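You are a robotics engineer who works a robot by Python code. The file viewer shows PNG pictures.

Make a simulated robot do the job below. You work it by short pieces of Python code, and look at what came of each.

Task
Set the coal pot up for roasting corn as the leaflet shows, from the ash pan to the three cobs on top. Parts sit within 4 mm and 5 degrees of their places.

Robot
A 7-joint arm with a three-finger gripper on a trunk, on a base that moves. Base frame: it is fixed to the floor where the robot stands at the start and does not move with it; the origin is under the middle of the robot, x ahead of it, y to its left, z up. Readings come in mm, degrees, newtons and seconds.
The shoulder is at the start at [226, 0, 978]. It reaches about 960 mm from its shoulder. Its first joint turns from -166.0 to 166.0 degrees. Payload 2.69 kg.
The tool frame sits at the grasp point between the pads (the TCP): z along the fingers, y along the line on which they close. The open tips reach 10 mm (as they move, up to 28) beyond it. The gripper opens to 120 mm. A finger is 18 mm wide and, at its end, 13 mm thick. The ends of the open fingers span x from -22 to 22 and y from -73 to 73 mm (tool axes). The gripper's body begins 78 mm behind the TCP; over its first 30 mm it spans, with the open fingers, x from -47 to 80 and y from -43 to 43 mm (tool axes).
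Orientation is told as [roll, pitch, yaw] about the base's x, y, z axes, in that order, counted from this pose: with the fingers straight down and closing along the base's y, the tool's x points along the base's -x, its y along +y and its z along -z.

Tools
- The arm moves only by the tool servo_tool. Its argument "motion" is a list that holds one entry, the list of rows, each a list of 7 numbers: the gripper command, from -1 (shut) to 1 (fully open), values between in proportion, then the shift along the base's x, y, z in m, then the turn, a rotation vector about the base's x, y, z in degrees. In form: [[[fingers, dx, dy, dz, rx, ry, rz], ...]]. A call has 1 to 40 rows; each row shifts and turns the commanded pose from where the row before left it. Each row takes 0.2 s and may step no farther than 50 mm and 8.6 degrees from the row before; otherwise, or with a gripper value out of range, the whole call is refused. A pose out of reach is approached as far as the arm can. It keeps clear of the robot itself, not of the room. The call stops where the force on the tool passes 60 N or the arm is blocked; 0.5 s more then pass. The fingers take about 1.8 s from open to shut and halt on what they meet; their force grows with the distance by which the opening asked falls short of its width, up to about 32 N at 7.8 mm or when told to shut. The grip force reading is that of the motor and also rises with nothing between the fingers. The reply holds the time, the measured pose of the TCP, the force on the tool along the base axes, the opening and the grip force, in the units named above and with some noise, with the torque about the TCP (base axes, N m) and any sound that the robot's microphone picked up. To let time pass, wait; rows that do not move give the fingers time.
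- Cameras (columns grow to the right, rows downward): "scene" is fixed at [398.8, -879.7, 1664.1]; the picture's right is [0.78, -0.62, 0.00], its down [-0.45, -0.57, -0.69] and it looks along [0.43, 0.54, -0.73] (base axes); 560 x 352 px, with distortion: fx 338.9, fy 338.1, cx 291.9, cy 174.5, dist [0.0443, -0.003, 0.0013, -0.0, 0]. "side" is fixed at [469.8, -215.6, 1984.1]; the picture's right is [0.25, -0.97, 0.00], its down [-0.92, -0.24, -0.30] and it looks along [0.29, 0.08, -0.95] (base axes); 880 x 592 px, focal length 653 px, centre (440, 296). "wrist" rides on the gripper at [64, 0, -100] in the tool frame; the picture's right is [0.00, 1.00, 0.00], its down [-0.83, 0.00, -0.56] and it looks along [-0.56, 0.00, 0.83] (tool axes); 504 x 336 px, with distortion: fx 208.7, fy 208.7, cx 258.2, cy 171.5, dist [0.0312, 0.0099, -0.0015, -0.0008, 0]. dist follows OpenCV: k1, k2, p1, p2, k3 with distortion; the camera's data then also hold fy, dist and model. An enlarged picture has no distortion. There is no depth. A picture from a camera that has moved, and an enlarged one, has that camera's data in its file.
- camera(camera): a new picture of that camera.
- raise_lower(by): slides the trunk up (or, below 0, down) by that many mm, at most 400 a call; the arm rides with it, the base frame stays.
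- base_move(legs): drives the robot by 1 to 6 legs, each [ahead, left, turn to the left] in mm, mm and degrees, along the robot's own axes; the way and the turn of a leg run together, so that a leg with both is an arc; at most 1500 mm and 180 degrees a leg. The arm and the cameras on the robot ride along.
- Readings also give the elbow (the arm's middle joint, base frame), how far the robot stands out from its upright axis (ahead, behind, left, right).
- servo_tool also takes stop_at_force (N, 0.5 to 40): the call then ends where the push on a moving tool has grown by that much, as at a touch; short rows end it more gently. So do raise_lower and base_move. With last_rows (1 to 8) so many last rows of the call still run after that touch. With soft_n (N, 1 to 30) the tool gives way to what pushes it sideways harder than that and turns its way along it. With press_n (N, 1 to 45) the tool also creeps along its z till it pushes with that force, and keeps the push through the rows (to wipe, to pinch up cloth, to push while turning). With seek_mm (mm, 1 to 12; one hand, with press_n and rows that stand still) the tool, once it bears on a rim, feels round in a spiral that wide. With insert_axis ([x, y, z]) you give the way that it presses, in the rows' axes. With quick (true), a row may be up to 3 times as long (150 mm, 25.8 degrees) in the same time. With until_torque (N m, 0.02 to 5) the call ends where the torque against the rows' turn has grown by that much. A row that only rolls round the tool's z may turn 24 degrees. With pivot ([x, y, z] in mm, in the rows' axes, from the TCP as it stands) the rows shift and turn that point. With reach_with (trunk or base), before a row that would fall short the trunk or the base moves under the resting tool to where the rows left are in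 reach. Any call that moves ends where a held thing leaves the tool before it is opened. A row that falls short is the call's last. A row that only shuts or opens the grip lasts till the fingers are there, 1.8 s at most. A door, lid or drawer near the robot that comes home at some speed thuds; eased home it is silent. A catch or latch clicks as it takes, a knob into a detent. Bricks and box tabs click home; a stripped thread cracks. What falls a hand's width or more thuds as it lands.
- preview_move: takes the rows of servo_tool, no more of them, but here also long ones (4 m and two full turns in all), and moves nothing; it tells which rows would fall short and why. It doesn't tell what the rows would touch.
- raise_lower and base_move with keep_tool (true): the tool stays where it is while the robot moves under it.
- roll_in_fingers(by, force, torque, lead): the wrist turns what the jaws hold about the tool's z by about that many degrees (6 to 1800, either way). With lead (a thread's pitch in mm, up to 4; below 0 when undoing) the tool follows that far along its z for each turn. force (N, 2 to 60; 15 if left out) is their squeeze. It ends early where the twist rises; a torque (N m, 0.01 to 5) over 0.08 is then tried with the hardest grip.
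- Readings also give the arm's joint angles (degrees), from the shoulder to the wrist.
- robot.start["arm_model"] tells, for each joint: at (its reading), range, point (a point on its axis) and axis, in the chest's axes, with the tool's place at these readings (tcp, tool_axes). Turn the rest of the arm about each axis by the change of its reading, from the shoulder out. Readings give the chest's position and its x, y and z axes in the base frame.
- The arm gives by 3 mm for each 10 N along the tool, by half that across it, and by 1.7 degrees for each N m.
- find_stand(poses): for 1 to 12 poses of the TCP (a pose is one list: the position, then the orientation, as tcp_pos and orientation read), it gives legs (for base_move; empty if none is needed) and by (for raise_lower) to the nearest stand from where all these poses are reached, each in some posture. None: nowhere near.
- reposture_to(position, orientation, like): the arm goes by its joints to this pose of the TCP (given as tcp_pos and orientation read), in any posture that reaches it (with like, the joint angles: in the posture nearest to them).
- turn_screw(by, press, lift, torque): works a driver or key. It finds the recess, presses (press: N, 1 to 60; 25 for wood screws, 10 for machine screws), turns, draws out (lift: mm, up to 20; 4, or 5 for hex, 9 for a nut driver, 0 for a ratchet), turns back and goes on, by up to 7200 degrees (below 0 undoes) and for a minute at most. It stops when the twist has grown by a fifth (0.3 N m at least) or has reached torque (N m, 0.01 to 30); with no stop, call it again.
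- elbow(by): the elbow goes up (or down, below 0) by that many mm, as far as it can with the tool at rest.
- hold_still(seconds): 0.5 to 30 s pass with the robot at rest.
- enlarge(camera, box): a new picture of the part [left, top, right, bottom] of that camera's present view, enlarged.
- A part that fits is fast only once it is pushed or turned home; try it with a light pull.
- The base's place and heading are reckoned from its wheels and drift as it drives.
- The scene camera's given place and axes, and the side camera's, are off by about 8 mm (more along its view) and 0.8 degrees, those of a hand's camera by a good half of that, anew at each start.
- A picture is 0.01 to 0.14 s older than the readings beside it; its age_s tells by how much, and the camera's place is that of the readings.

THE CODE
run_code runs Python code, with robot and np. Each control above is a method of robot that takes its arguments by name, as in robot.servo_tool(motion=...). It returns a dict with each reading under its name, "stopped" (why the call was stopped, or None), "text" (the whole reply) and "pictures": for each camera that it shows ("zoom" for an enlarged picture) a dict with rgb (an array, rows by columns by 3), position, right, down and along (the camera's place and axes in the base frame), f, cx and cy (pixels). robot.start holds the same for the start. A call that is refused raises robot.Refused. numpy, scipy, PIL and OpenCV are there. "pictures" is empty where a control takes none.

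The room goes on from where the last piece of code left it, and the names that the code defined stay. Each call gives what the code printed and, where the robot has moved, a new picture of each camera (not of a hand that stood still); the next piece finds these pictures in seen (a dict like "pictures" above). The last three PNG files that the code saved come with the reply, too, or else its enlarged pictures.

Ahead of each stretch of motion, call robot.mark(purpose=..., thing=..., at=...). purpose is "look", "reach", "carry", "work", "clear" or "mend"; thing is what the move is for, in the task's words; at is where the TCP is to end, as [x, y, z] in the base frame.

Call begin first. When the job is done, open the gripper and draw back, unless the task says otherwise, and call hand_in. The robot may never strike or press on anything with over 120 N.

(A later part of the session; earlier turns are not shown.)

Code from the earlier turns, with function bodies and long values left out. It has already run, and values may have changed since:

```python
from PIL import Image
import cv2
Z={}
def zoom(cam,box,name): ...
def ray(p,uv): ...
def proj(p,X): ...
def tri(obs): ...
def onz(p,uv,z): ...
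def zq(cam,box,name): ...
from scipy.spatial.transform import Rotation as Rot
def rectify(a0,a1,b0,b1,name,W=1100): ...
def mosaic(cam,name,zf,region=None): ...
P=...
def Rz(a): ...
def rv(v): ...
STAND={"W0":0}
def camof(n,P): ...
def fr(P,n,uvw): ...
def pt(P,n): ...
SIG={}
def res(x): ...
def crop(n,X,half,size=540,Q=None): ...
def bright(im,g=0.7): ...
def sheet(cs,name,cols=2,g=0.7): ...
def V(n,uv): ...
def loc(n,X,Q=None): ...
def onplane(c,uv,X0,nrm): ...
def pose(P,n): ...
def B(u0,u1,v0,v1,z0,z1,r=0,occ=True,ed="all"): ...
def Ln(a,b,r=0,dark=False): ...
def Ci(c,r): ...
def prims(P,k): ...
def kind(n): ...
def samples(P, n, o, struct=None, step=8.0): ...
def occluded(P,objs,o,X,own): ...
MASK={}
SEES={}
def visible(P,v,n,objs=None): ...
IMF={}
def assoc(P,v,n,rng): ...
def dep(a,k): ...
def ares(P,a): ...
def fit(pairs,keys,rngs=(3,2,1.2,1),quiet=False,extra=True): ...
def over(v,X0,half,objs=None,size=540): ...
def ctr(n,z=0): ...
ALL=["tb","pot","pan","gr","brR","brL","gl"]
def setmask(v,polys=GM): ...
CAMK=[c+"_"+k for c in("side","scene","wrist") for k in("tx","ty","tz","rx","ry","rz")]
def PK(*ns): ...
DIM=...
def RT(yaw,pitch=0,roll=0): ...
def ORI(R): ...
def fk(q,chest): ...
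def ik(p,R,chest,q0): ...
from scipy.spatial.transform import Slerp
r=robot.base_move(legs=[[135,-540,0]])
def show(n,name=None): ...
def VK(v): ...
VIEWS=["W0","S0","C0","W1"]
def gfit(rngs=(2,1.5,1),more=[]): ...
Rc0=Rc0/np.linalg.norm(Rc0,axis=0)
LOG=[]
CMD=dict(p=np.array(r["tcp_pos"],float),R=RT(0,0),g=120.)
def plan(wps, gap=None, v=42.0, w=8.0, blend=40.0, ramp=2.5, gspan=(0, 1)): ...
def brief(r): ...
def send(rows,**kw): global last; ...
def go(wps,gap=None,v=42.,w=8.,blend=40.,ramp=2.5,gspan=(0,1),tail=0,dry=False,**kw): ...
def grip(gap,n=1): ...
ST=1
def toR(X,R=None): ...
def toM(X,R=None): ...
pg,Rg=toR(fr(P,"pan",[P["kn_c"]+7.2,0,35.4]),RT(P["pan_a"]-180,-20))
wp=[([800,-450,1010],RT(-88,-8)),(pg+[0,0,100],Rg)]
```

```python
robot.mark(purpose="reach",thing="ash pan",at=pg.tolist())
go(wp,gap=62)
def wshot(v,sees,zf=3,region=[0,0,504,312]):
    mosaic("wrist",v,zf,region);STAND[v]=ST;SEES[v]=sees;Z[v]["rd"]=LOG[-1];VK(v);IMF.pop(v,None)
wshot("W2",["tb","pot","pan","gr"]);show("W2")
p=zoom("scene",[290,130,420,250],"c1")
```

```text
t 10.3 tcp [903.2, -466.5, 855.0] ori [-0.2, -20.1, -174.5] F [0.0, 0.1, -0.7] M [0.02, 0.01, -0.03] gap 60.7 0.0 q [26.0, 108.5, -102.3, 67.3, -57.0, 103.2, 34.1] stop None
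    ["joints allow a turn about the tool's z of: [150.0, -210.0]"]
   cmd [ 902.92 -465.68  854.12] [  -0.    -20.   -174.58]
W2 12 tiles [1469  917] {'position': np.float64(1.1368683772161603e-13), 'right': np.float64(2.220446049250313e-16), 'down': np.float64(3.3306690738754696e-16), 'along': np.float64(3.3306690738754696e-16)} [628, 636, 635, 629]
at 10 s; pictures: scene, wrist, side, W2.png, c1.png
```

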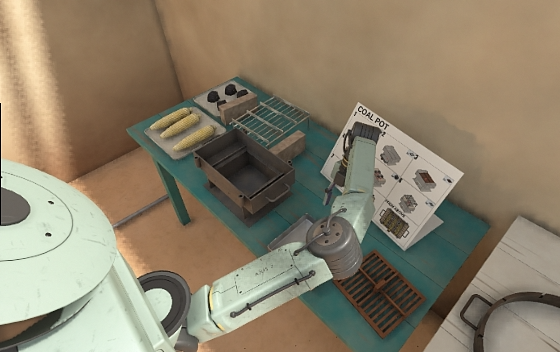

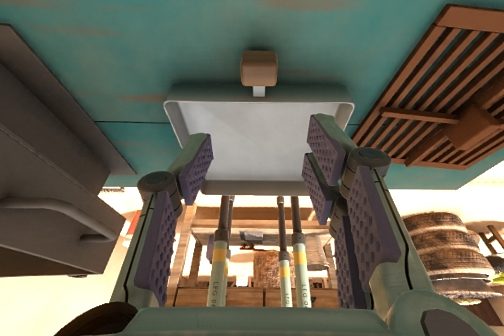

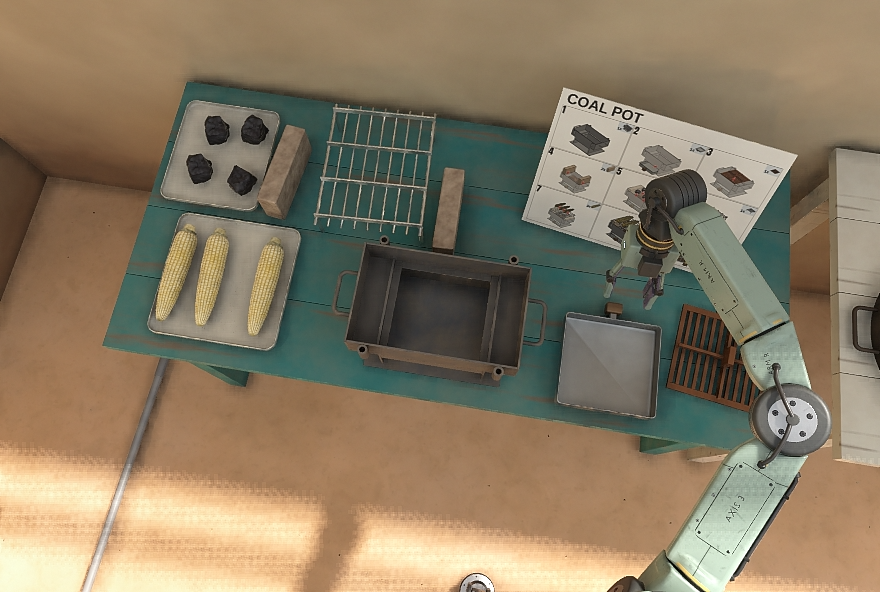

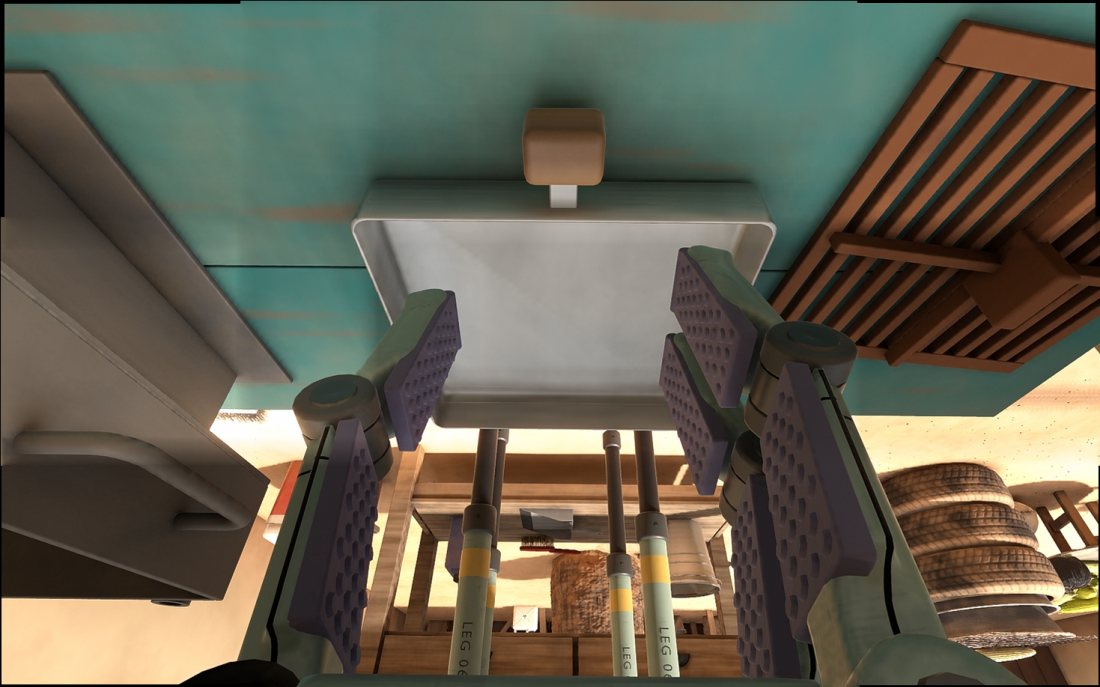

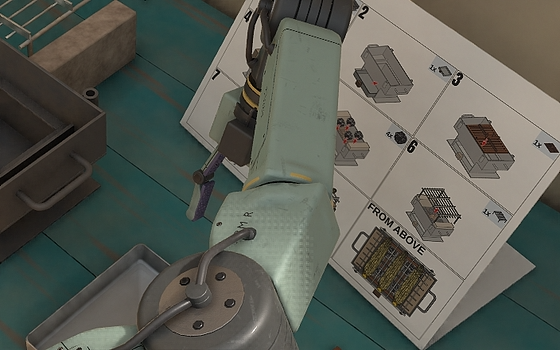

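```python
def tipz(g): return np.interp(g,[0,20,40,60,80,100,120],[26,27.5,28,26.5,23,18,10])
Cm=np.array([64.,0,-100]);Rcm=np.array([[0.005,1,0.002],[-.8317,.0055,-.5552],[-.5552,.0015,.8317]]).T
def fmask(v,g):
    p=Z[v];c=dict(position=Cm+Rcm@[P["wrist_tx"],P["wrist_ty"],P["wrist_tz"]],right=Rcm[:,0],down=Rcm[:,1],along=Rcm[:,2],f=p["f"],cx=p["cx"],cy=p["cy"])
    m=np.zeros(p["rgb"].shape[:2],np.uint8);t=tipz(g)
    for s,xw in((-1,11.5),(1,24.5)):
        for yz in([(g/2-1.5,t+2),(g/2+15,t+2),(g/2-1.5,t-50),(g/2+17,t-50)],[(g/2,t-38),(g/2+23,t-38),(g/2+25,t-56),(g/2-2,t-56),(10,-85),(45,-85)]):
            q=proj(c,np.array([[x,s*y,z] for x in(-xw,xw) for y,z in yz]));cv2.fillConvexPoly(m,cv2.convexHull(q.astype(np.int32)),1)
    m[int(p["cy"]+0.6*p["f"]):]=1
    MASK[v]=m>0
fmask("W2",61)
for n,rr in(("W2",last),):
    Rt=RT(rr["orientation"][2],rr["orientation"][1],rr["orientation"][0]);p=Z[n]
    print(Rt.T@(p["position"]-rr["tcp_pos"]),[(Rt.T@p[k]).round(4).tolist() for k in("right","down","along")], p["position"],rr["pictures"].get("wrist",{}).get("position"))
def loose(v,objs=None,rngs=(8,6,4,3,2,1)):
    ks=VK(v)
    for k in ks: SIG[k]=(0,8 if "_t" in k else 1.)
    fit([(v,n) for n in objs or SEES[v]],ks,rngs=rngs,extra=False);VK(v)
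loose("W2")
def overall(v,name,objs=None):
    c=camof(v,P);im=bright(c["rgb"]).copy()
    if v in MASK: im[MASK[v]]=(im[MASK[v]]*0.75).astype(np.uint8)
    for n in objs or SEES[v]:
        c,X,T,F,st,q,ok=visible(P,v,n)
        for a,b in zip(proj(c,X[ok]-T[ok]*1.5),proj(c,X[ok]+T[ok]*1.5)): cv2.line(im,tuple(((a-.5)*16).astype(int).tolist()),tuple(((b-.5)*16).astype(int).tolist()),(255,0,0),1,cv2.LINE_AA,4)
    s=1300/im.shape[1];Image.fromarray(cv2.resize(im,None,fx=s,fy=s,interpolation=cv2.INTER_AREA)).save(name)
VIEWS.append("W2");gfit((1.5,1.5,1,1));overall("W2","a.png")
```

```text
[ 64.15  -1.71 -99.29] [[0.0034, 1.0, -0.0021], [-0.8309, 0.0016, -0.5565], [-0.5564, 0.0037, 0.8309]] [ 997.  -456.1  926.2] None
n 263 med 0.45 W2_tx=-0.21(0.3) W2_ty=-1.23(0.4) W2_tz=-0.27(0.3) W2_rx=0.15(0.0) W2_ry=0.03(0.1) W2_rz=-0.01(0.1)
n 6267 med 0.24 zt=718.64(3.2) tb_x=630.16(1.2) tb_a=5.49(0.2) brL_x=1007.14(1.7) brL_y=254.76(1.7) brL_a=-1.42(0.3) brR_x=998.90(1.6) brR_y=-97.59(1.6) brR_a=6.46(0.2) gl_x=1048.83(1.7) gl_y=66.40(1.7) gl_a=8.49(0.2) gr_x=857.91(2.4) gr_y=-695.50(2.8) gr_a=-2.52(0.2) pan_x=784.39(1.8) pan_y=-474.24(2.1) pan_a=5.42(0.2) pot_x=782.32(1.2) pot_y=-135.78(1.3) pot_a=5.50(0.2) sk_u=103.83(0.4) sk_v=119.81(0.4) sk_z=155.41(0.7) sk_r=8.95(0.1) sk_ri=5.18(0.1) rim_u=94.60(0.3) rim_v=154.53(0.5) rim_z=154.74(0.7) pl_u=104.49(0.4) pl_v=134.68(0.5) pl_z=3.78(0.6) box_z=85.83(0.6) wall=3.59(0.1) lo_v=96.06(0.4) mouth_z=62.58(0.8) rib_v=100.06(0.3) rib_v2=104.54(0.4) rib_z=100.82(0.6) led_u=77.83(0.4) led_v=85.87(0.3) led_z=88.57(0.7) pan_u=90.52(0.3) pan_v=93.42(0.3) pan_h=32.02(0.6) kn_c=114.90(0.5) kn_u=10.78(0.4) kn_v=15.78(0.2) kn_z0=5.59(1.2) kn_z1=30.77(1.0) gr_u=88.74(0.3) gr_v=98.15(0.3) gr_h=7.02(0.6) gr_rib=17.05(0.6) gk_u=18.09(0.3) gk_v=5.89(0.3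) gk_z=42.51(0.8) br_u=87.47(0.4) br_v=20.73(0.2) br_h=85.93(0.7) gl_u=119.81(0.4) gl_v=103.90(0.3) gl_zr=77.77(0.6) gl_zw=79.02(0.6) gl_zb=93.04(0.7) gl_zb0=80.70(0.7) gl_r=2.78(0.1) gl_lr=3.99(0.1) gl_wr=1.58(0.0) gl_bt=1.43(0.2) tb_d=619.07(2.2) side_tx=-0.30(1.6) side_ty=2.91(1.8) side_tz=-5.70(4.0) side_rx=-0.50(0.1) side_ry=0.13(0.1) side_rz=-0.13(0.2) scene_tx=1.65(2.8) scene_ty=-4.18(2.6) scene_tz=-2.52(4.1) scene_rx=-0.05(0.0) scene_ry=0.02(0.1) scene_rz=0.94(0.1) wrist_tx=0.34(0.8) wrist_ty=-0.49(2.1) wrist_tz=4.39(2.2) wrist_rx=0.14(0.1) wrist_ry=-0.17(0.1) wrist_rz=-0.30(0.1) st1_x=3.20(1.7) st1_y=2.51(2.0) st1_a=-0.06(0.1) W0_tx=-0.05(0.7) W0_ty=-0.06(0.7) W0_tz=-0.39(0.5) W0_rx=0.03(0.1) W0_ry=0.04(0.1) W0_rz=0.00(0.1) W1_tx=0.09(0.7) W1_ty=0.06(0.7) W1_tz=0.38(0.5) W1_rx=-0.02(0.1) W1_ry=-0.03(0.1) W1_rz=-0.01(0.1) W2_tx=-0.02(0.7) W2_ty=-0.01(0.7) W2_tz=-0.08(0.6) W2_rx=0.05(0.1) W2_ry=0.01(0.1) W2_rz=0.01(0.1)
at 10 s; pictures: a.png
```

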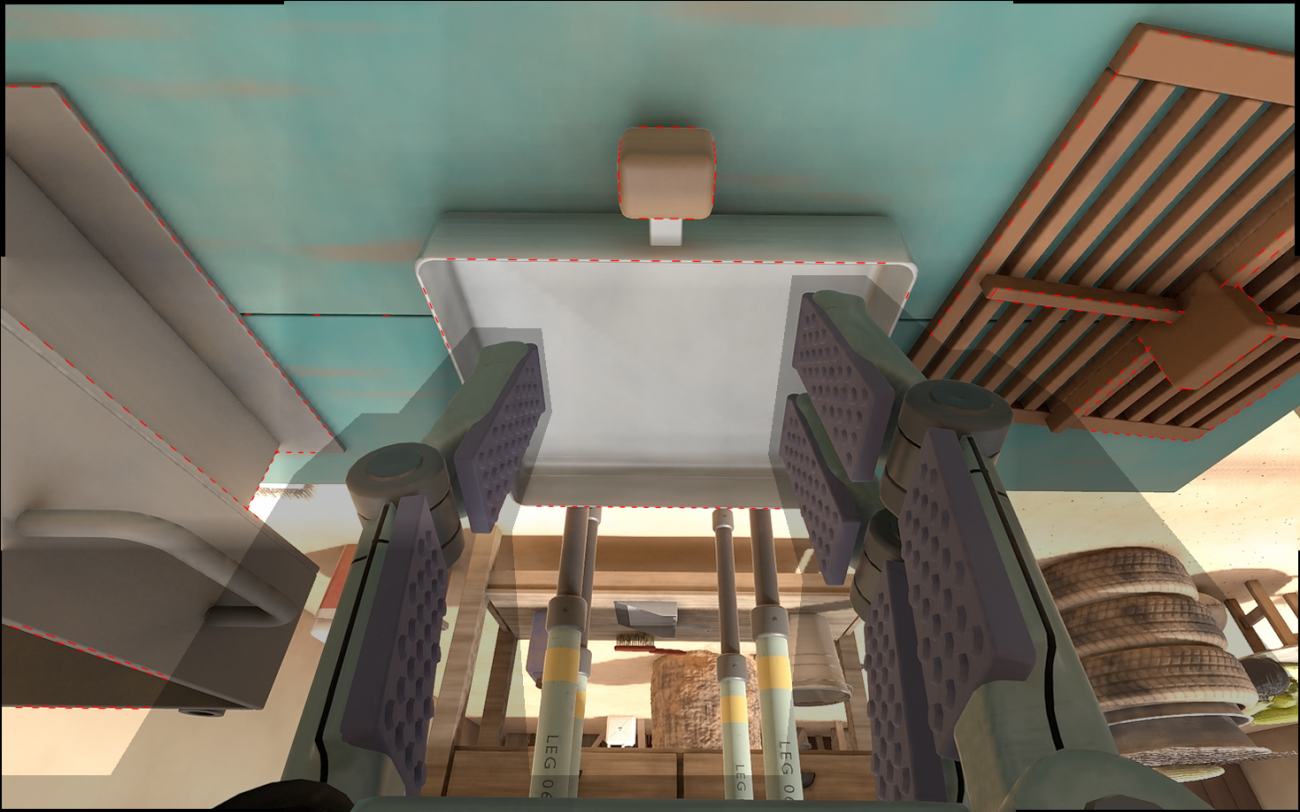

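```python
def toolcam(v):
    p=Z[v];U,_,Vt=np.linalg.svd(Rcm);R=U@Vt;o=Cm+R@[P["wrist_tx"],P["wrist_ty"],P["wrist_tz"]];R=R@rv([P["wrist_rx"],P["wrist_ry"],P["wrist_rz"]])
    return dict(position=o,right=R[:,0],down=R[:,1],along=R[:,2],f=p["f"],cx=p["cx"],cy=p["cy"],rgb=p["rgb"])
Cm=np.array([64.2,-0.4,-99.6])
def padpts(v,sc,g,L,Rr):
    c=toolcam(v);s=Z[v]["rgb"].shape[1]/sc
    print(v,[onplane(c,np.array(uv)*s,[0,-g/2,0],np.array([0,1.,0])).round(1).tolist() for uv in L]);print("  ",[onplane(c,np.array(uv)*s,[0,g/2,0],np.array([0,1.,0])).round(1).tolist() for uv in Rr])
padpts("W1",1100,120.1,[(323,191),(342,250),(238,381)],[(820,146),(798,207),(787,238),(771,290),(862,430)])
padpts("W2",1300,61.5,[(538,345),(545,408),(489,532),(470,457)],[(802,295),(793,365),(787,397),(780,452),(828,583)])
def tcrop(v,X,half,size=540):
    c=toolcam(v); q=proj(c,np.array(X,float))[0]; d=(np.array(X)-c["position"])@c["along"]; h=half*c["f"]/d
    s=size/(2*h); M=np.array([[s,0,-(q[0]-h)*s+0.5*s-0.5],[0,s,-(q[1]-h)*s+0.5*s-0.5]])
    o=dict(c); o["rgb"]=cv2.warpAffine(c["rgb"],M,(size,size),flags=cv2.INTER_CUBIC); o["f"]=c["f"]*s;o["cx"]=(c["cx"]-(q[0]-h))*s;o["cy"]=(c["cy"]-(q[1]-h))*s
    return o
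def poly(c,X,col=(255,0,0),closed=True): cv2.polylines(c["rgb"],[((proj(c,np.array(X,float))-.5)*16).astype(np.int32)],closed,col,1,cv2.LINE_AA,4)
cs=[]
for v,g,t in(("W1",120.1,10),("W2",61.5,26.3)):
    for s,xs in((-1,[(-9,9)]),(1,[(4,22),(-22,-4)])):
        c=tcrop(v,[0,s*g/2,t-20],40)
        for a,b in xs: poly(c,[[a,s*g/2,t],[b,s*g/2,t],[b,s*g/2,t-40],[a,s*g/2,t-40]])
        cs.append(c)
sheet(cs,"a.png")
```

```text
W1 [[8.5, -60.0, 9.9], [-9.6, -60.0, 10.5], [-7.2, -60.0, -36.9]]
   [[21.7, 60.0, 9.9], [5.0, 60.0, 10.8], [-4.7, 60.0, 11.2], [-22.1, 60.0, 10.8], [-19.3, 60.0, -37.1]]
W2 [[8.1, -30.8, 27.9], [-8.8, -30.8, 26.9], [-4.8, -30.8, -23.5], [11.8, -30.7, -24.3]]
   [[20.9, 30.8, 28.1], [4.0, 30.7, 26.8], [-5.4, 30.8, 28.0], [-21.5, 30.8, 26.7], [-16.7, 30.8, -23.5]]
at 10 s; pictures: a.png
```

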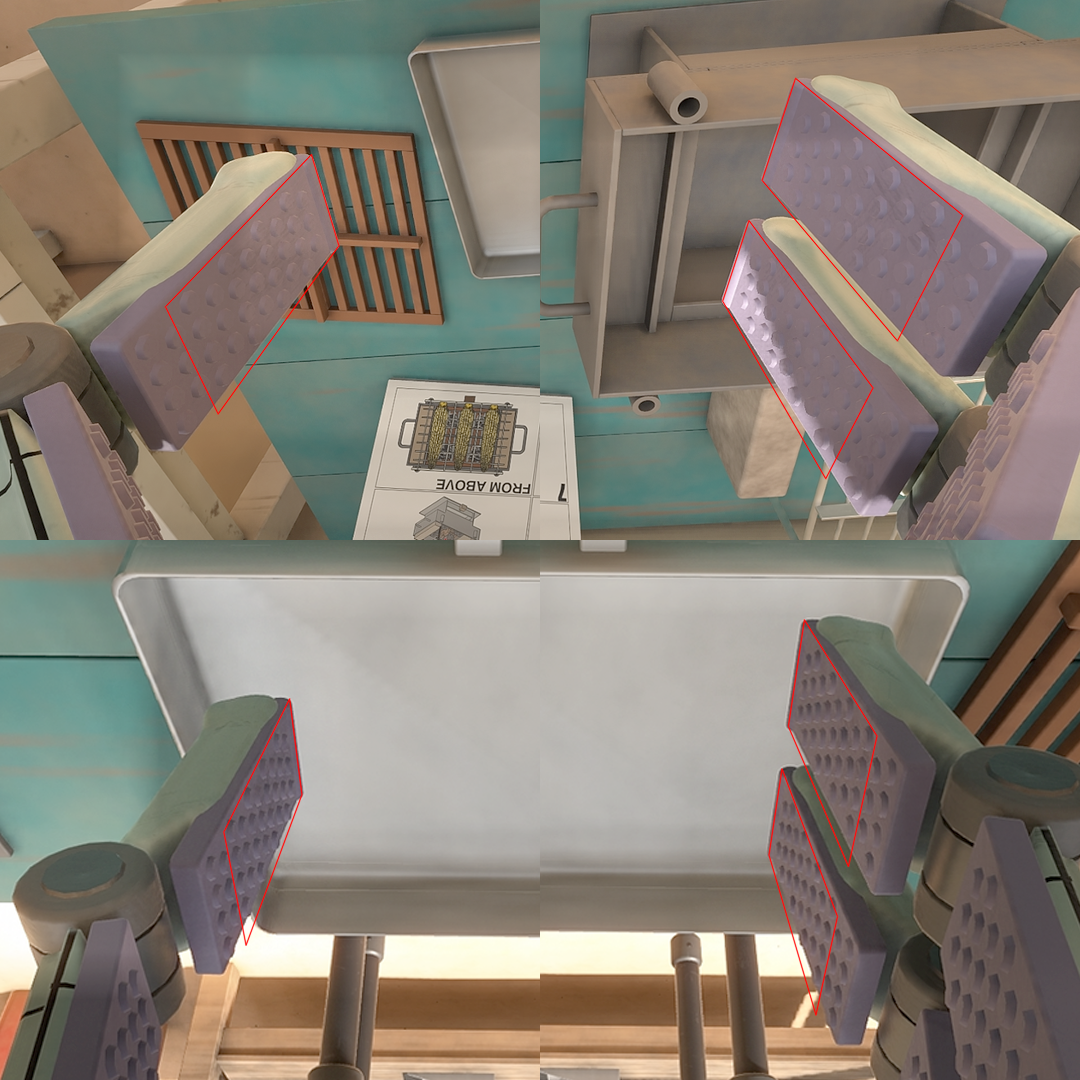

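```python
SIG["wrist_ty"]=(-0.5,.6);SIG["wrist_tz"]=(4.2,.6)
pg,Rg=toR(fr(P,"pan",[P["kn_c"]+7.3,0,37.0]),RT(P["pan_a"]-180,-20))
go([(pg,Rg)],gap=46,v=25)
grip(0)
wshot("H1",["tb","pot","pan","gr"]);fmask("H1",32);overall("H1","a.png")
p=zoom("side",[560,250,700,345],"b")
```

```text
t 12.0 tcp [901.1, -467.2, 755.6] ori [0.2, -20.2, -174.8] F [0.3, 0.0, 0.7] M [0.02, -0.03, 0.03] gap 45.7 0.1 q [26.0, 101.2, -106.7, 70.0, -62.0, 95.3, 34.6] stop None
    ["joints allow a turn about the tool's z of: [150.0, -210.0]"]
   cmd [ 903.18 -465.09  755.64] [   0.    -20.   -174.52]
t 13.2 tcp [901.1, -467.1, 755.7] ori [0.1, -20.2, -174.8] F [0.6, 0.3, 0.8] M [0.03, 0.01, 0.0] gap 0.1 23.5 q [26.0, 101.2, -106.6, 70.0, -62.0, 95.3, 34.6] stop None
    ['mean force: [0.22, -0.22, -0.19]', "joints allow a turn about the tool's z of: [150.0, -210.0]"]
H1 12 tiles [1469  917] {'position': np.float64(1.1368683772161603e-13), 'right': np.float64(2.220446049250313e-16), 'down': np.float64(3.3306690738754696e-16), 'along': np.float64(1.1102230246251565e-16)} [628, 636, 635, 629]
at 13 s; pictures: scene, wrist, side, a.png, b.png
```

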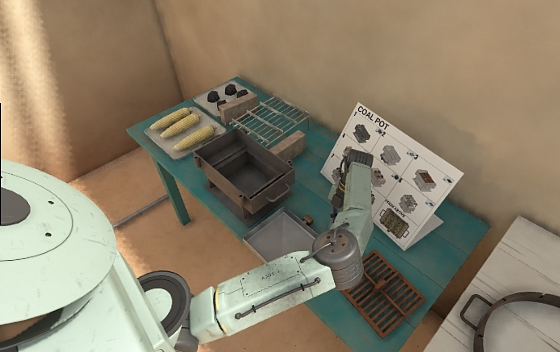

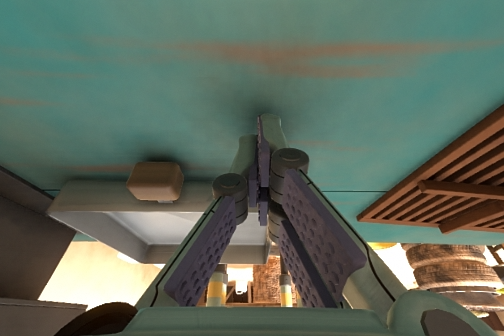

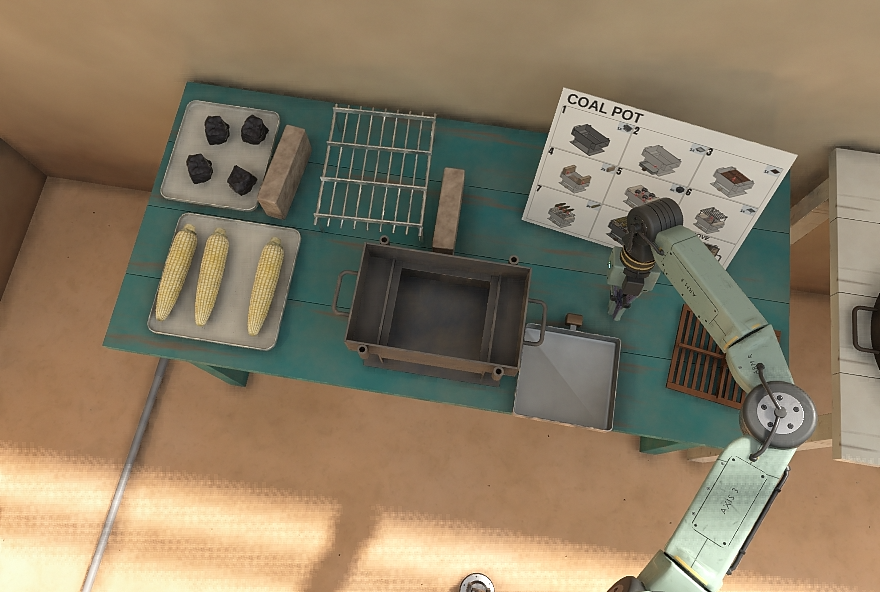

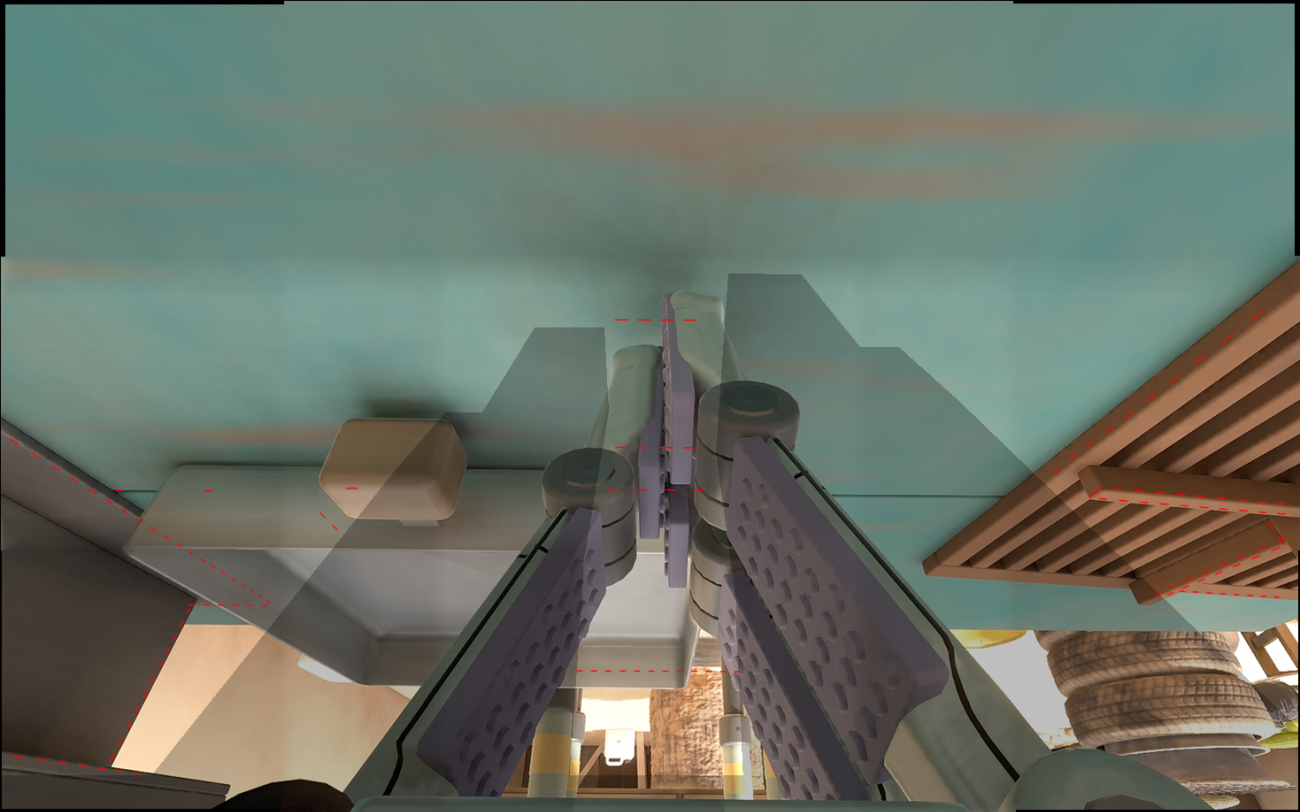

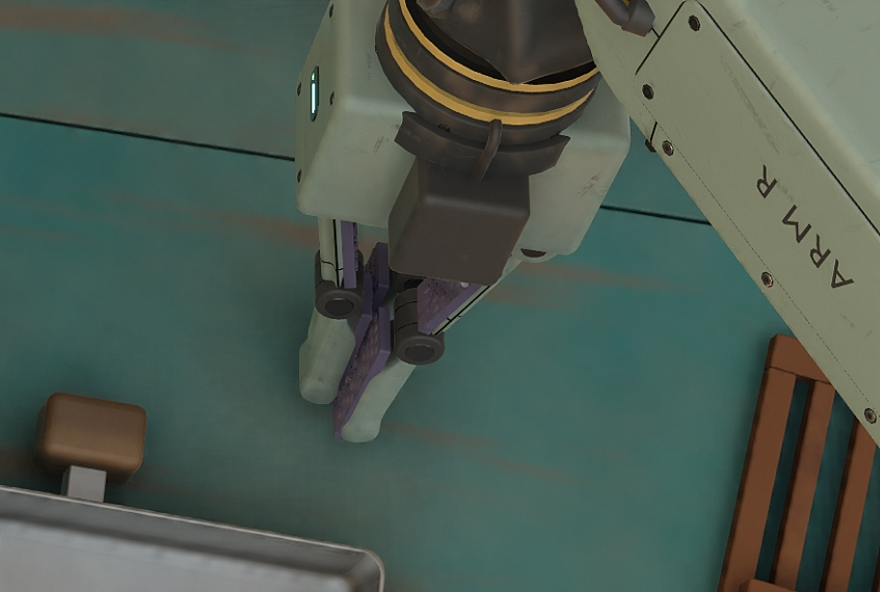

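```python
def tcp_from_cam(v,corr=False):
    p=Z[v]
    U,_,Vt=np.linalg.svd(Rcm);Rm=U@Vt
    if corr:
        c=camof(v,P);t=toolcam(v);R=np.stack([c[k] for k in("right","down","along")],1)@np.stack([t[k] for k in("right","down","along")],1).T
        return c["position"]-R@t["position"],R
    R=np.stack([p["right"],p["down"],p["along"]],1)@Rm.T;U,_,Vt=np.linalg.svd(R);R=U@Vt
    return p["position"]-R@Cm,R
for v in("W0","W1","W2","H1"): a,b=tcp_from_cam(v);print(v,a,ORI(b))
for l in LOG: print(l["tcp_pos"],l["chest position"],l["robot x, y, heading"],l["chest axes"],fk(np.array(l["joint angles"]),np.zeros(3))[0]@np.array(l["chest axes"])+l["chest position"],list(l["pictures"]))
fmask("H1",0);SEES["H1"]=["tb","pot","gr"];loose("H1",rngs=(4,3,2,1,1))
mosaic("side","S1",4,[330,225,640,445]);SEES["S1"]=["potB","pan2"]
for k in"xya": P["potB_"+k]=P["pot_"+k]
c=camof("S1",P)
def raw2(v,uv,cam="side"): # raw side pixel -> mosaic pixel
    return np.array([Z[v]["cx"],Z[v]["cy"]])+(np.array(uv)-[440,296])/653.4*Z[v]["f"]
cs=np.array([onz(c,raw2("S1",uv),P["zt"]+32) for uv in[(621,338),(612,430),(514,411)]]);print(cs)
P.update(pan2_x=(cs[0,0]+cs[2,0])/2,pan2_y=(cs[0,1]+cs[2,1])/2,pan2_a=np.degrees(np.arctan2(*(cs[0]-cs[1])[1::-1])))
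fit([("S1","potB"),("S1","pan2")],PK("potB","pan2"),rngs=(4,3,2,1,1));print([P[k] for k in PK("pot")])
SEES["H1"]=["tb","pot","gr","pan2"]
fit([("S1","pan2"),("H1","pan2")],PK("pan2")+["pan2_p","pan2_q","pan2_dz"],rngs=(3,2,2,1,1))
overall("S1","a.png");overall("H1","b.png")
p=zoom("scene",[220,160,340,270],"c")
```

```text
W0 [ 479.64  132.38 1102.55] [ 0.08 -0.14 -0.05]
W1 [ 610.53 -405.18 1101.28] [ 0.15 -0.07 -0.03]
W2 [ 902.84 -465.5   854.87] [   0.07  -20.18 -174.61]
H1 [ 901.89 -467.49  756.97] [   0.37  -20.18 -174.7 ]
[903.2, -466.5, 855.0] [256.5, -536.7, 978.4] [130.5, -535.5, 0.1] [[1.0, -0.0013, 0.0], [0.0013, 1.0, 0.0], [0.0, 0.0, 1.0]] [ 901.72 -466.01  854.68] []
[901.1, -467.2, 755.6] [256.4, -536.7, 978.4] [130.5, -535.5, 0.1] [[1.0, -0.0013, 0.0], [0.0013, 1.0, 0.0], [0.0, 0.0, 1.0]] [ 900.54 -465.54  755.98] []
[901.1, -467.1, 755.7] [256.4, -536.7, 978.4] [130.5, -535.5, 0.1] [[1.0, -0.0013, 0.0], [0.0013, 1.0, 0.0], [0.0, 0.0, 1.0]] [ 900.68 -465.02  756.5 ] []
n 89 med 0.24 H1_tx=0.49(0.4) H1_ty=0.17(1.1) H1_tz=-0.78(0.6) H1_rx=0.21(0.1) H1_ry=0.20(0.2) H1_rz=-0.11(0.1)
S1 4 tiles [1239  879] {'position': np.float64(0.0), 'right': np.float64(0.0), 'down': np.float64(0.0), 'along': np.float64(0.0)} [2614, 2614, 2614, 2614]
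[[ 840.2 -485.4  750.6]
 [ 662.  -500.2  750.6]
 [ 649.7 -315.5  750.6]]
n 742 med 0.02 potB_x=782.31(0.1) potB_y=-135.79(0.1) potB_a=5.50(0.0) pan2_x=741.31(0.2) pan2_y=-400.56(0.2) pan2_a=4.57(0.1)
[np.float64(782.3236591822351), np.float64(-135.7837351901233), np.float64(5.500342656108931)]
n 150 med 0.24 pan2_x=741.18(0.3) pan2_y=-400.59(0.2) pan2_a=4.51(0.1) pan2_p=-0.03(0.2) pan2_q=0.11(0.3) pan2_dz=0.29(0.4)
at 13 s; pictures: a.png, b.png, c.png
```

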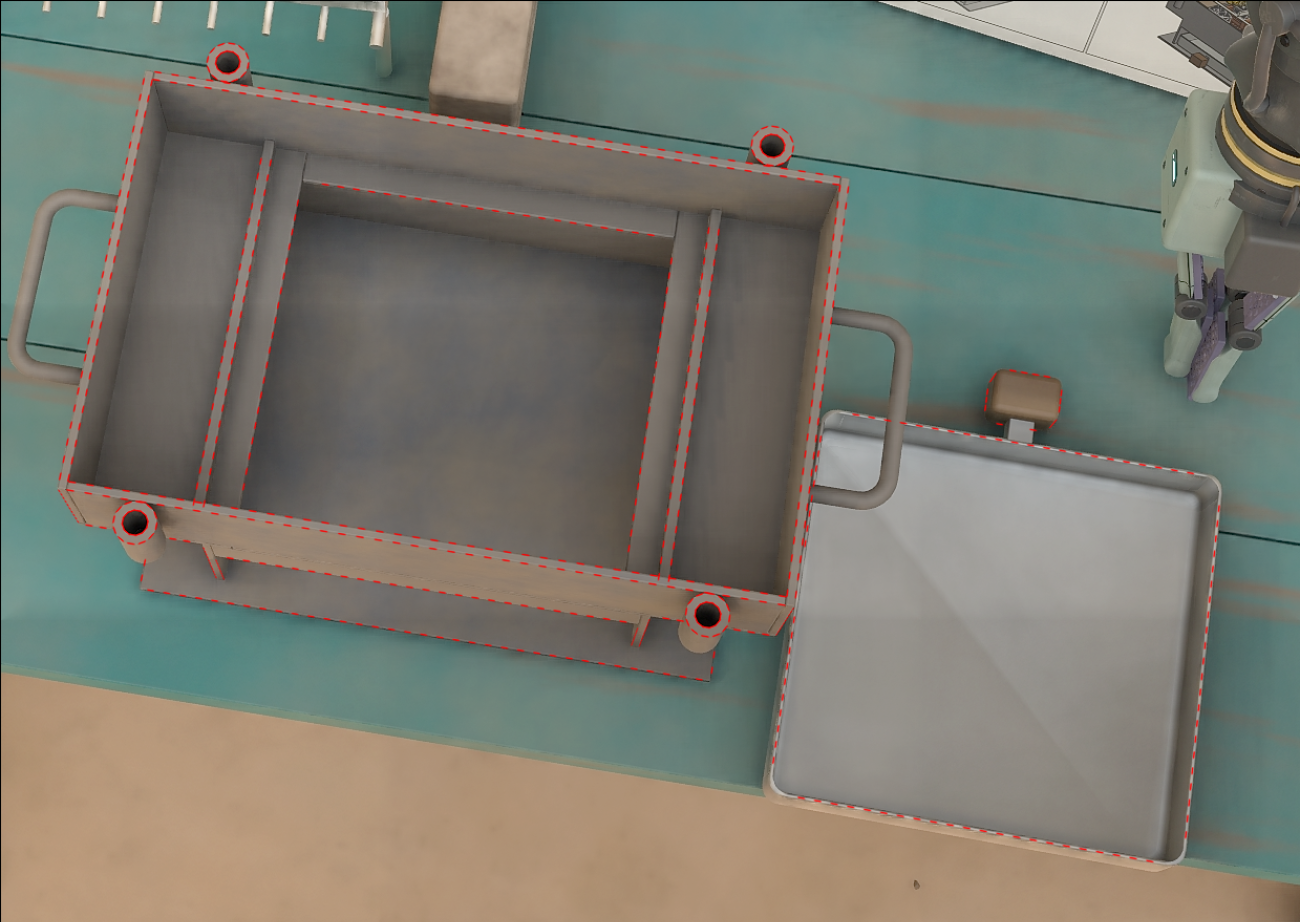

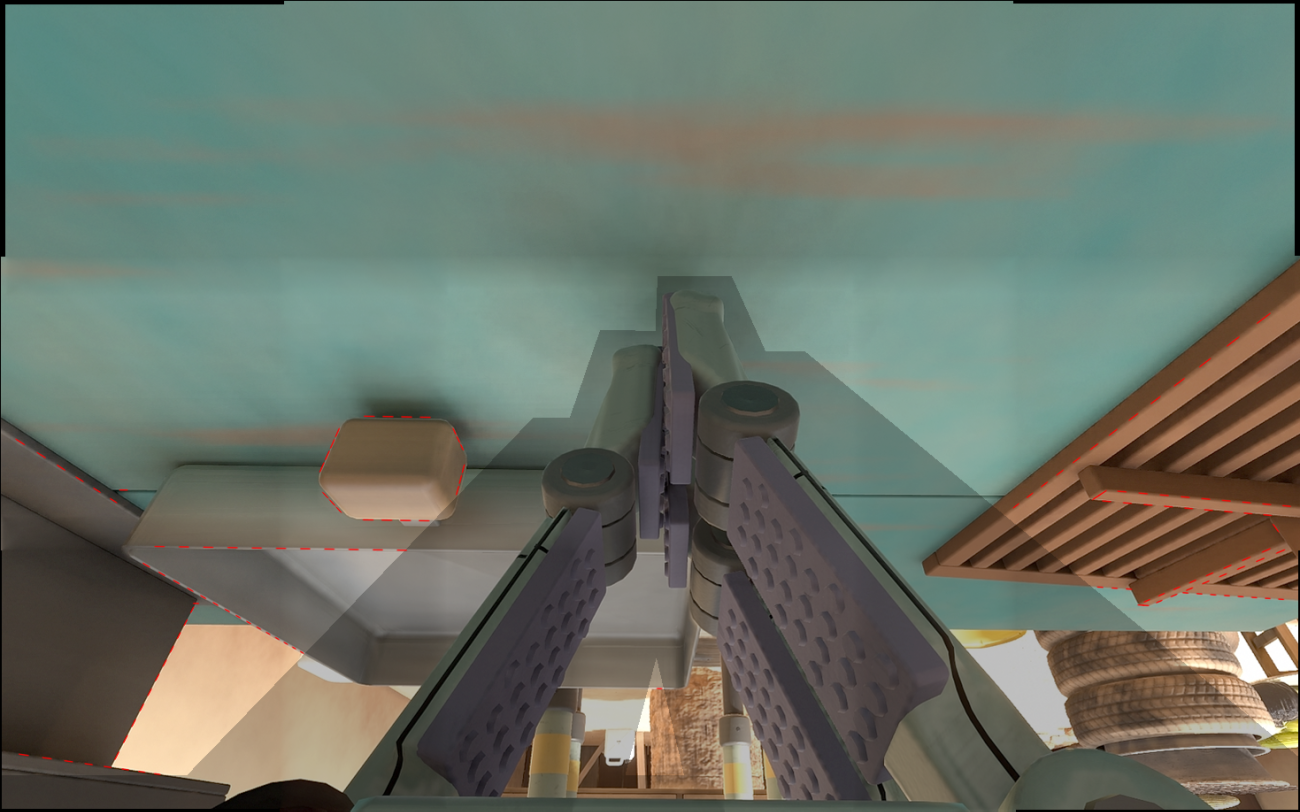

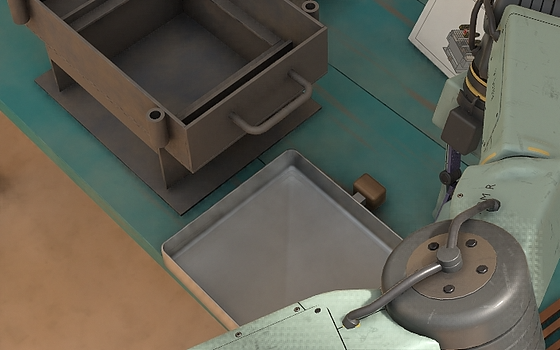

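```python
for k in("pan2_p","pan2_q","pan2_dz"): P[k]=0.
pg,Rg=toR(fr(P,"pan2",[P["kn_c"]+9,0,37.0]),RT(P["pan2_a"]-180,-20))
robot.mark(purpose="mend",thing="ash pan",at=pg.tolist())
go([(toR(fr(P,"pan2",[172,-8,50])),Rg),(toR(fr(P,"pan2",[152,0,43])),Rg),(pg,Rg)],gap=54,v=20,blend=15,gspan=(0,.6))
wshot("H2",["tb","pot","gr","pan2"],zf=2);fmask("H2",54);loose("H2",rngs=(4,3,2,1,1));overall("H2","a.png")
a,b=tcp_from_cam("H2",True);print("tcp in pan",loc("pan2",a),ORI(b))
```

```text
t 15.5 tcp [859.4, -396.5, 757.1] ori [0.0, -20.0, -175.7] F [0.5, -0.3, -0.3] M [0.01, -0.01, -0.01] gap 53.5 0.1 q [23.3, 102.0, -105.1, 78.6, -60.2, 91.7, 46.4] stop None
    ["joints allow a turn about the tool's z of: [140.0, -220.0]"]
   cmd [ 861.76 -393.28  755.64] [   0.    -20.   -175.43]
H2 6 tiles [981 611] {'position': np.float64(0.0), 'right': np.float64(0.0), 'down': np.float64(6.938893903907228e-18), 'along': np.float64(1.3877787807814457e-17)} [422, 423, 422, 416]
n 80 med 0.25 H2_tx=1.51(0.6) H2_ty=-0.76(0.6) H2_tz=0.78(0.5) H2_rx=0.15(0.1) H2_ry=-0.10(0.2) H2_rz=-0.08(0.2)
tcp in pan [122.9  -1.4  39. ] [  -0.01  -20.03 -175.86]
at 15 s; pictures: scene, wrist, side, a.png
```

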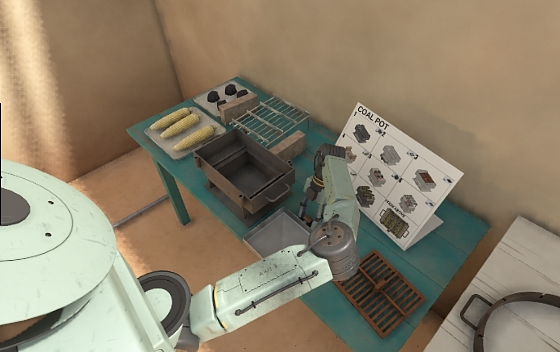

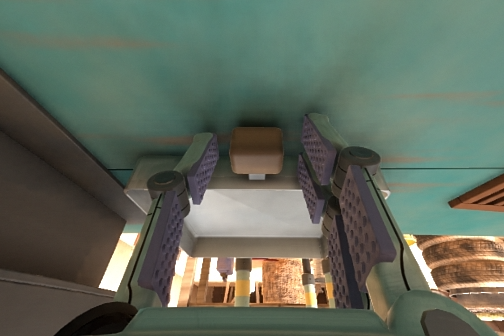

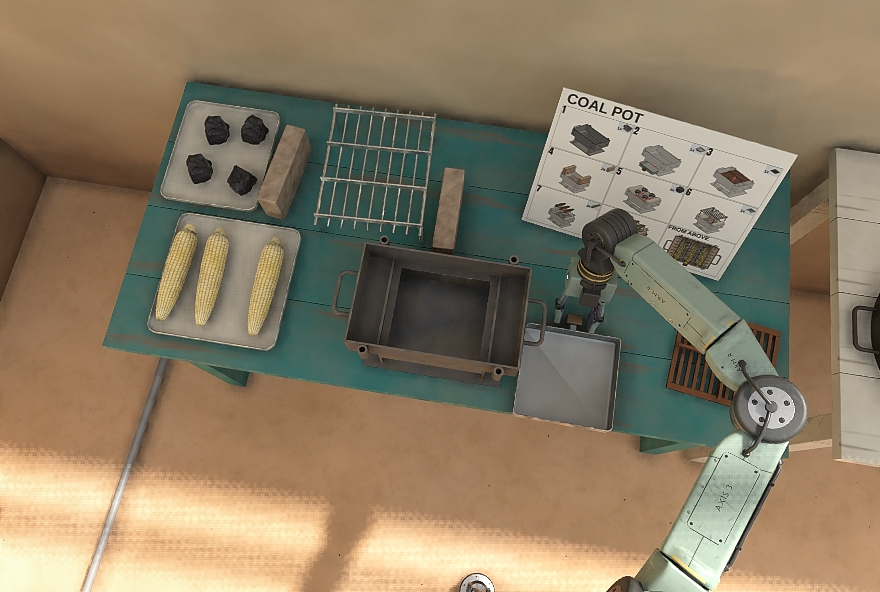

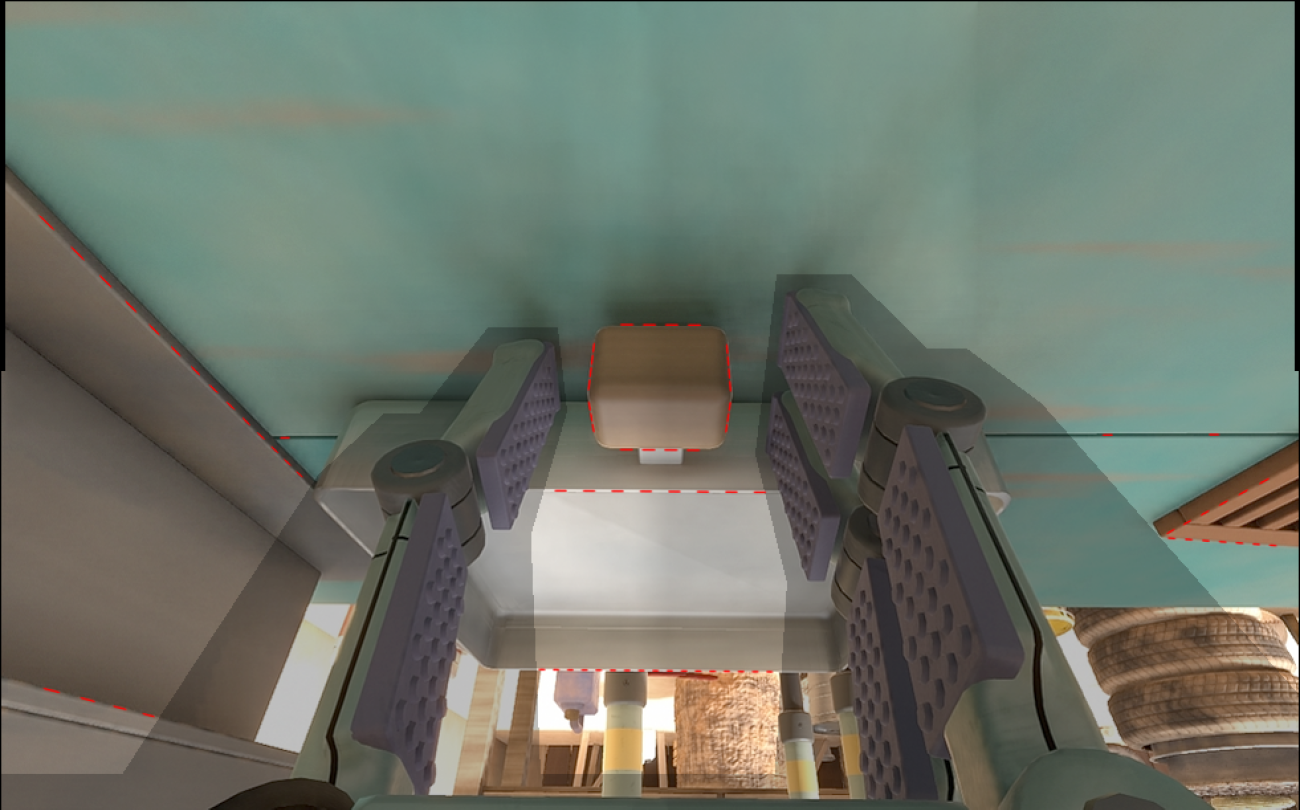

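```python
def sync(v=None):
    if v: a,b=tcp_from_cam(v,True);a,b=toR(a,b)
    else: o=last["orientation"];a,b=np.array(last["tcp_pos"],float),RT(o[2],o[1],o[0])
    CMD.update(p=a,R=b)
sync("H2")
send([[36/60-1,0,0.0013,-0.0015,0,0,0.3],[-1,0,0,0,0,0,0]]);CMD["g"]=0;sync()
robot.mark(purpose="carry",thing="ash pan",at=toR(fr(P,"pot",[-123,0,41])).tolist())
go([(CMD["p"]+[-8,-6,32],None)],v=18,tail=2)
wshot("H3",["tb","pot","gr"]);fmask("H3",32);loose("H3",rngs=(4,3,2,1,1))
def sethold(n,v,Rrel,prel):
    a,b=tcp_from_cam(v,True);setpose(n,b@Rrel,a+b@prel)
def setpose(n,R,t):
    yaw=np.degrees(np.arctan2(R[1,0]-R[0,1],R[0,0]+R[1,1]));w=Rot.from_matrix(Rz(-yaw)@R).as_rotvec(degrees=True)
    P.update({n+"_x":t[0],n+"_y":t[1],n+"_dz":t[2]-P["zt"],n+"_a":yaw,n+"_p":w[0],n+"_q":w[1]})
def gethold(n,v):
    a,b=tcp_from_cam(v,True);R,t=pose(P,n);return b.T@R,b.T@(t-a)
def K6(n): return PK(n)+[n+"_dz",n+"_p",n+"_q"]
Rt=RT(180,-20);hold=(Rt.T,Rt.T@-np.array([122.9,0,37.5]))
sethold("panH3","H3",*hold);SEES["H3"]=["tb","pot","gr","panH3"];overall("H3","a.png")
p=zoom("scene",[220,160,340,270],"c")
```

```text
t 16.4 tcp [860.9, -393.4, 754.2] ori [0.0, -20.1, -175.3] F [0.4, 0.1, -0.3] M [0.01, 0.1, 0.04] gap 31.9 31.9 q [22.8, 101.7, -105.2, 78.1, -60.4, 91.8, 46.0] stop None
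    ["joints allow a turn about the tool's z of: [140.0, -220.0]"]
t 17.9 tcp [852.7, -398.6, 788.7] ori [-0.2, -20.0, -175.3] F [-0.3, -0.7, -1.7] M [0.08, -0.2, -0.03] gap 31.9 32.1 q [24.9, 104.7, -103.0, 80.6, -58.4, 93.5, 47.0] stop None
    ['mean force: [0.11, 0.37, -3.25]', "joints allow a turn about the tool's z of: [140.0, -220.0]"]
   cmd [ 852.9 -399.4  786.2] [   0.   -20.1 -175.3]
H3 12 tiles [1469  917] {'position': np.float64(2.2737367544323206e-13), 'right': np.float64(1.1102230246251565e-16), 'down': np.float64(2.220446049250313e-16), 'along': np.float64(1.1102230246251565e-16)} [628, 636, 635, 629]
n 65 med 0.04 H3_tx=0.54(0.7) H3_ty=0.42(1.6) H3_tz=1.36(0.7) H3_rx=-0.03(0.2) H3_ry=-0.16(0.3) H3_rz=0.01(0.2)
at 18 s; pictures: scene, wrist, side, a.png, c.png
```

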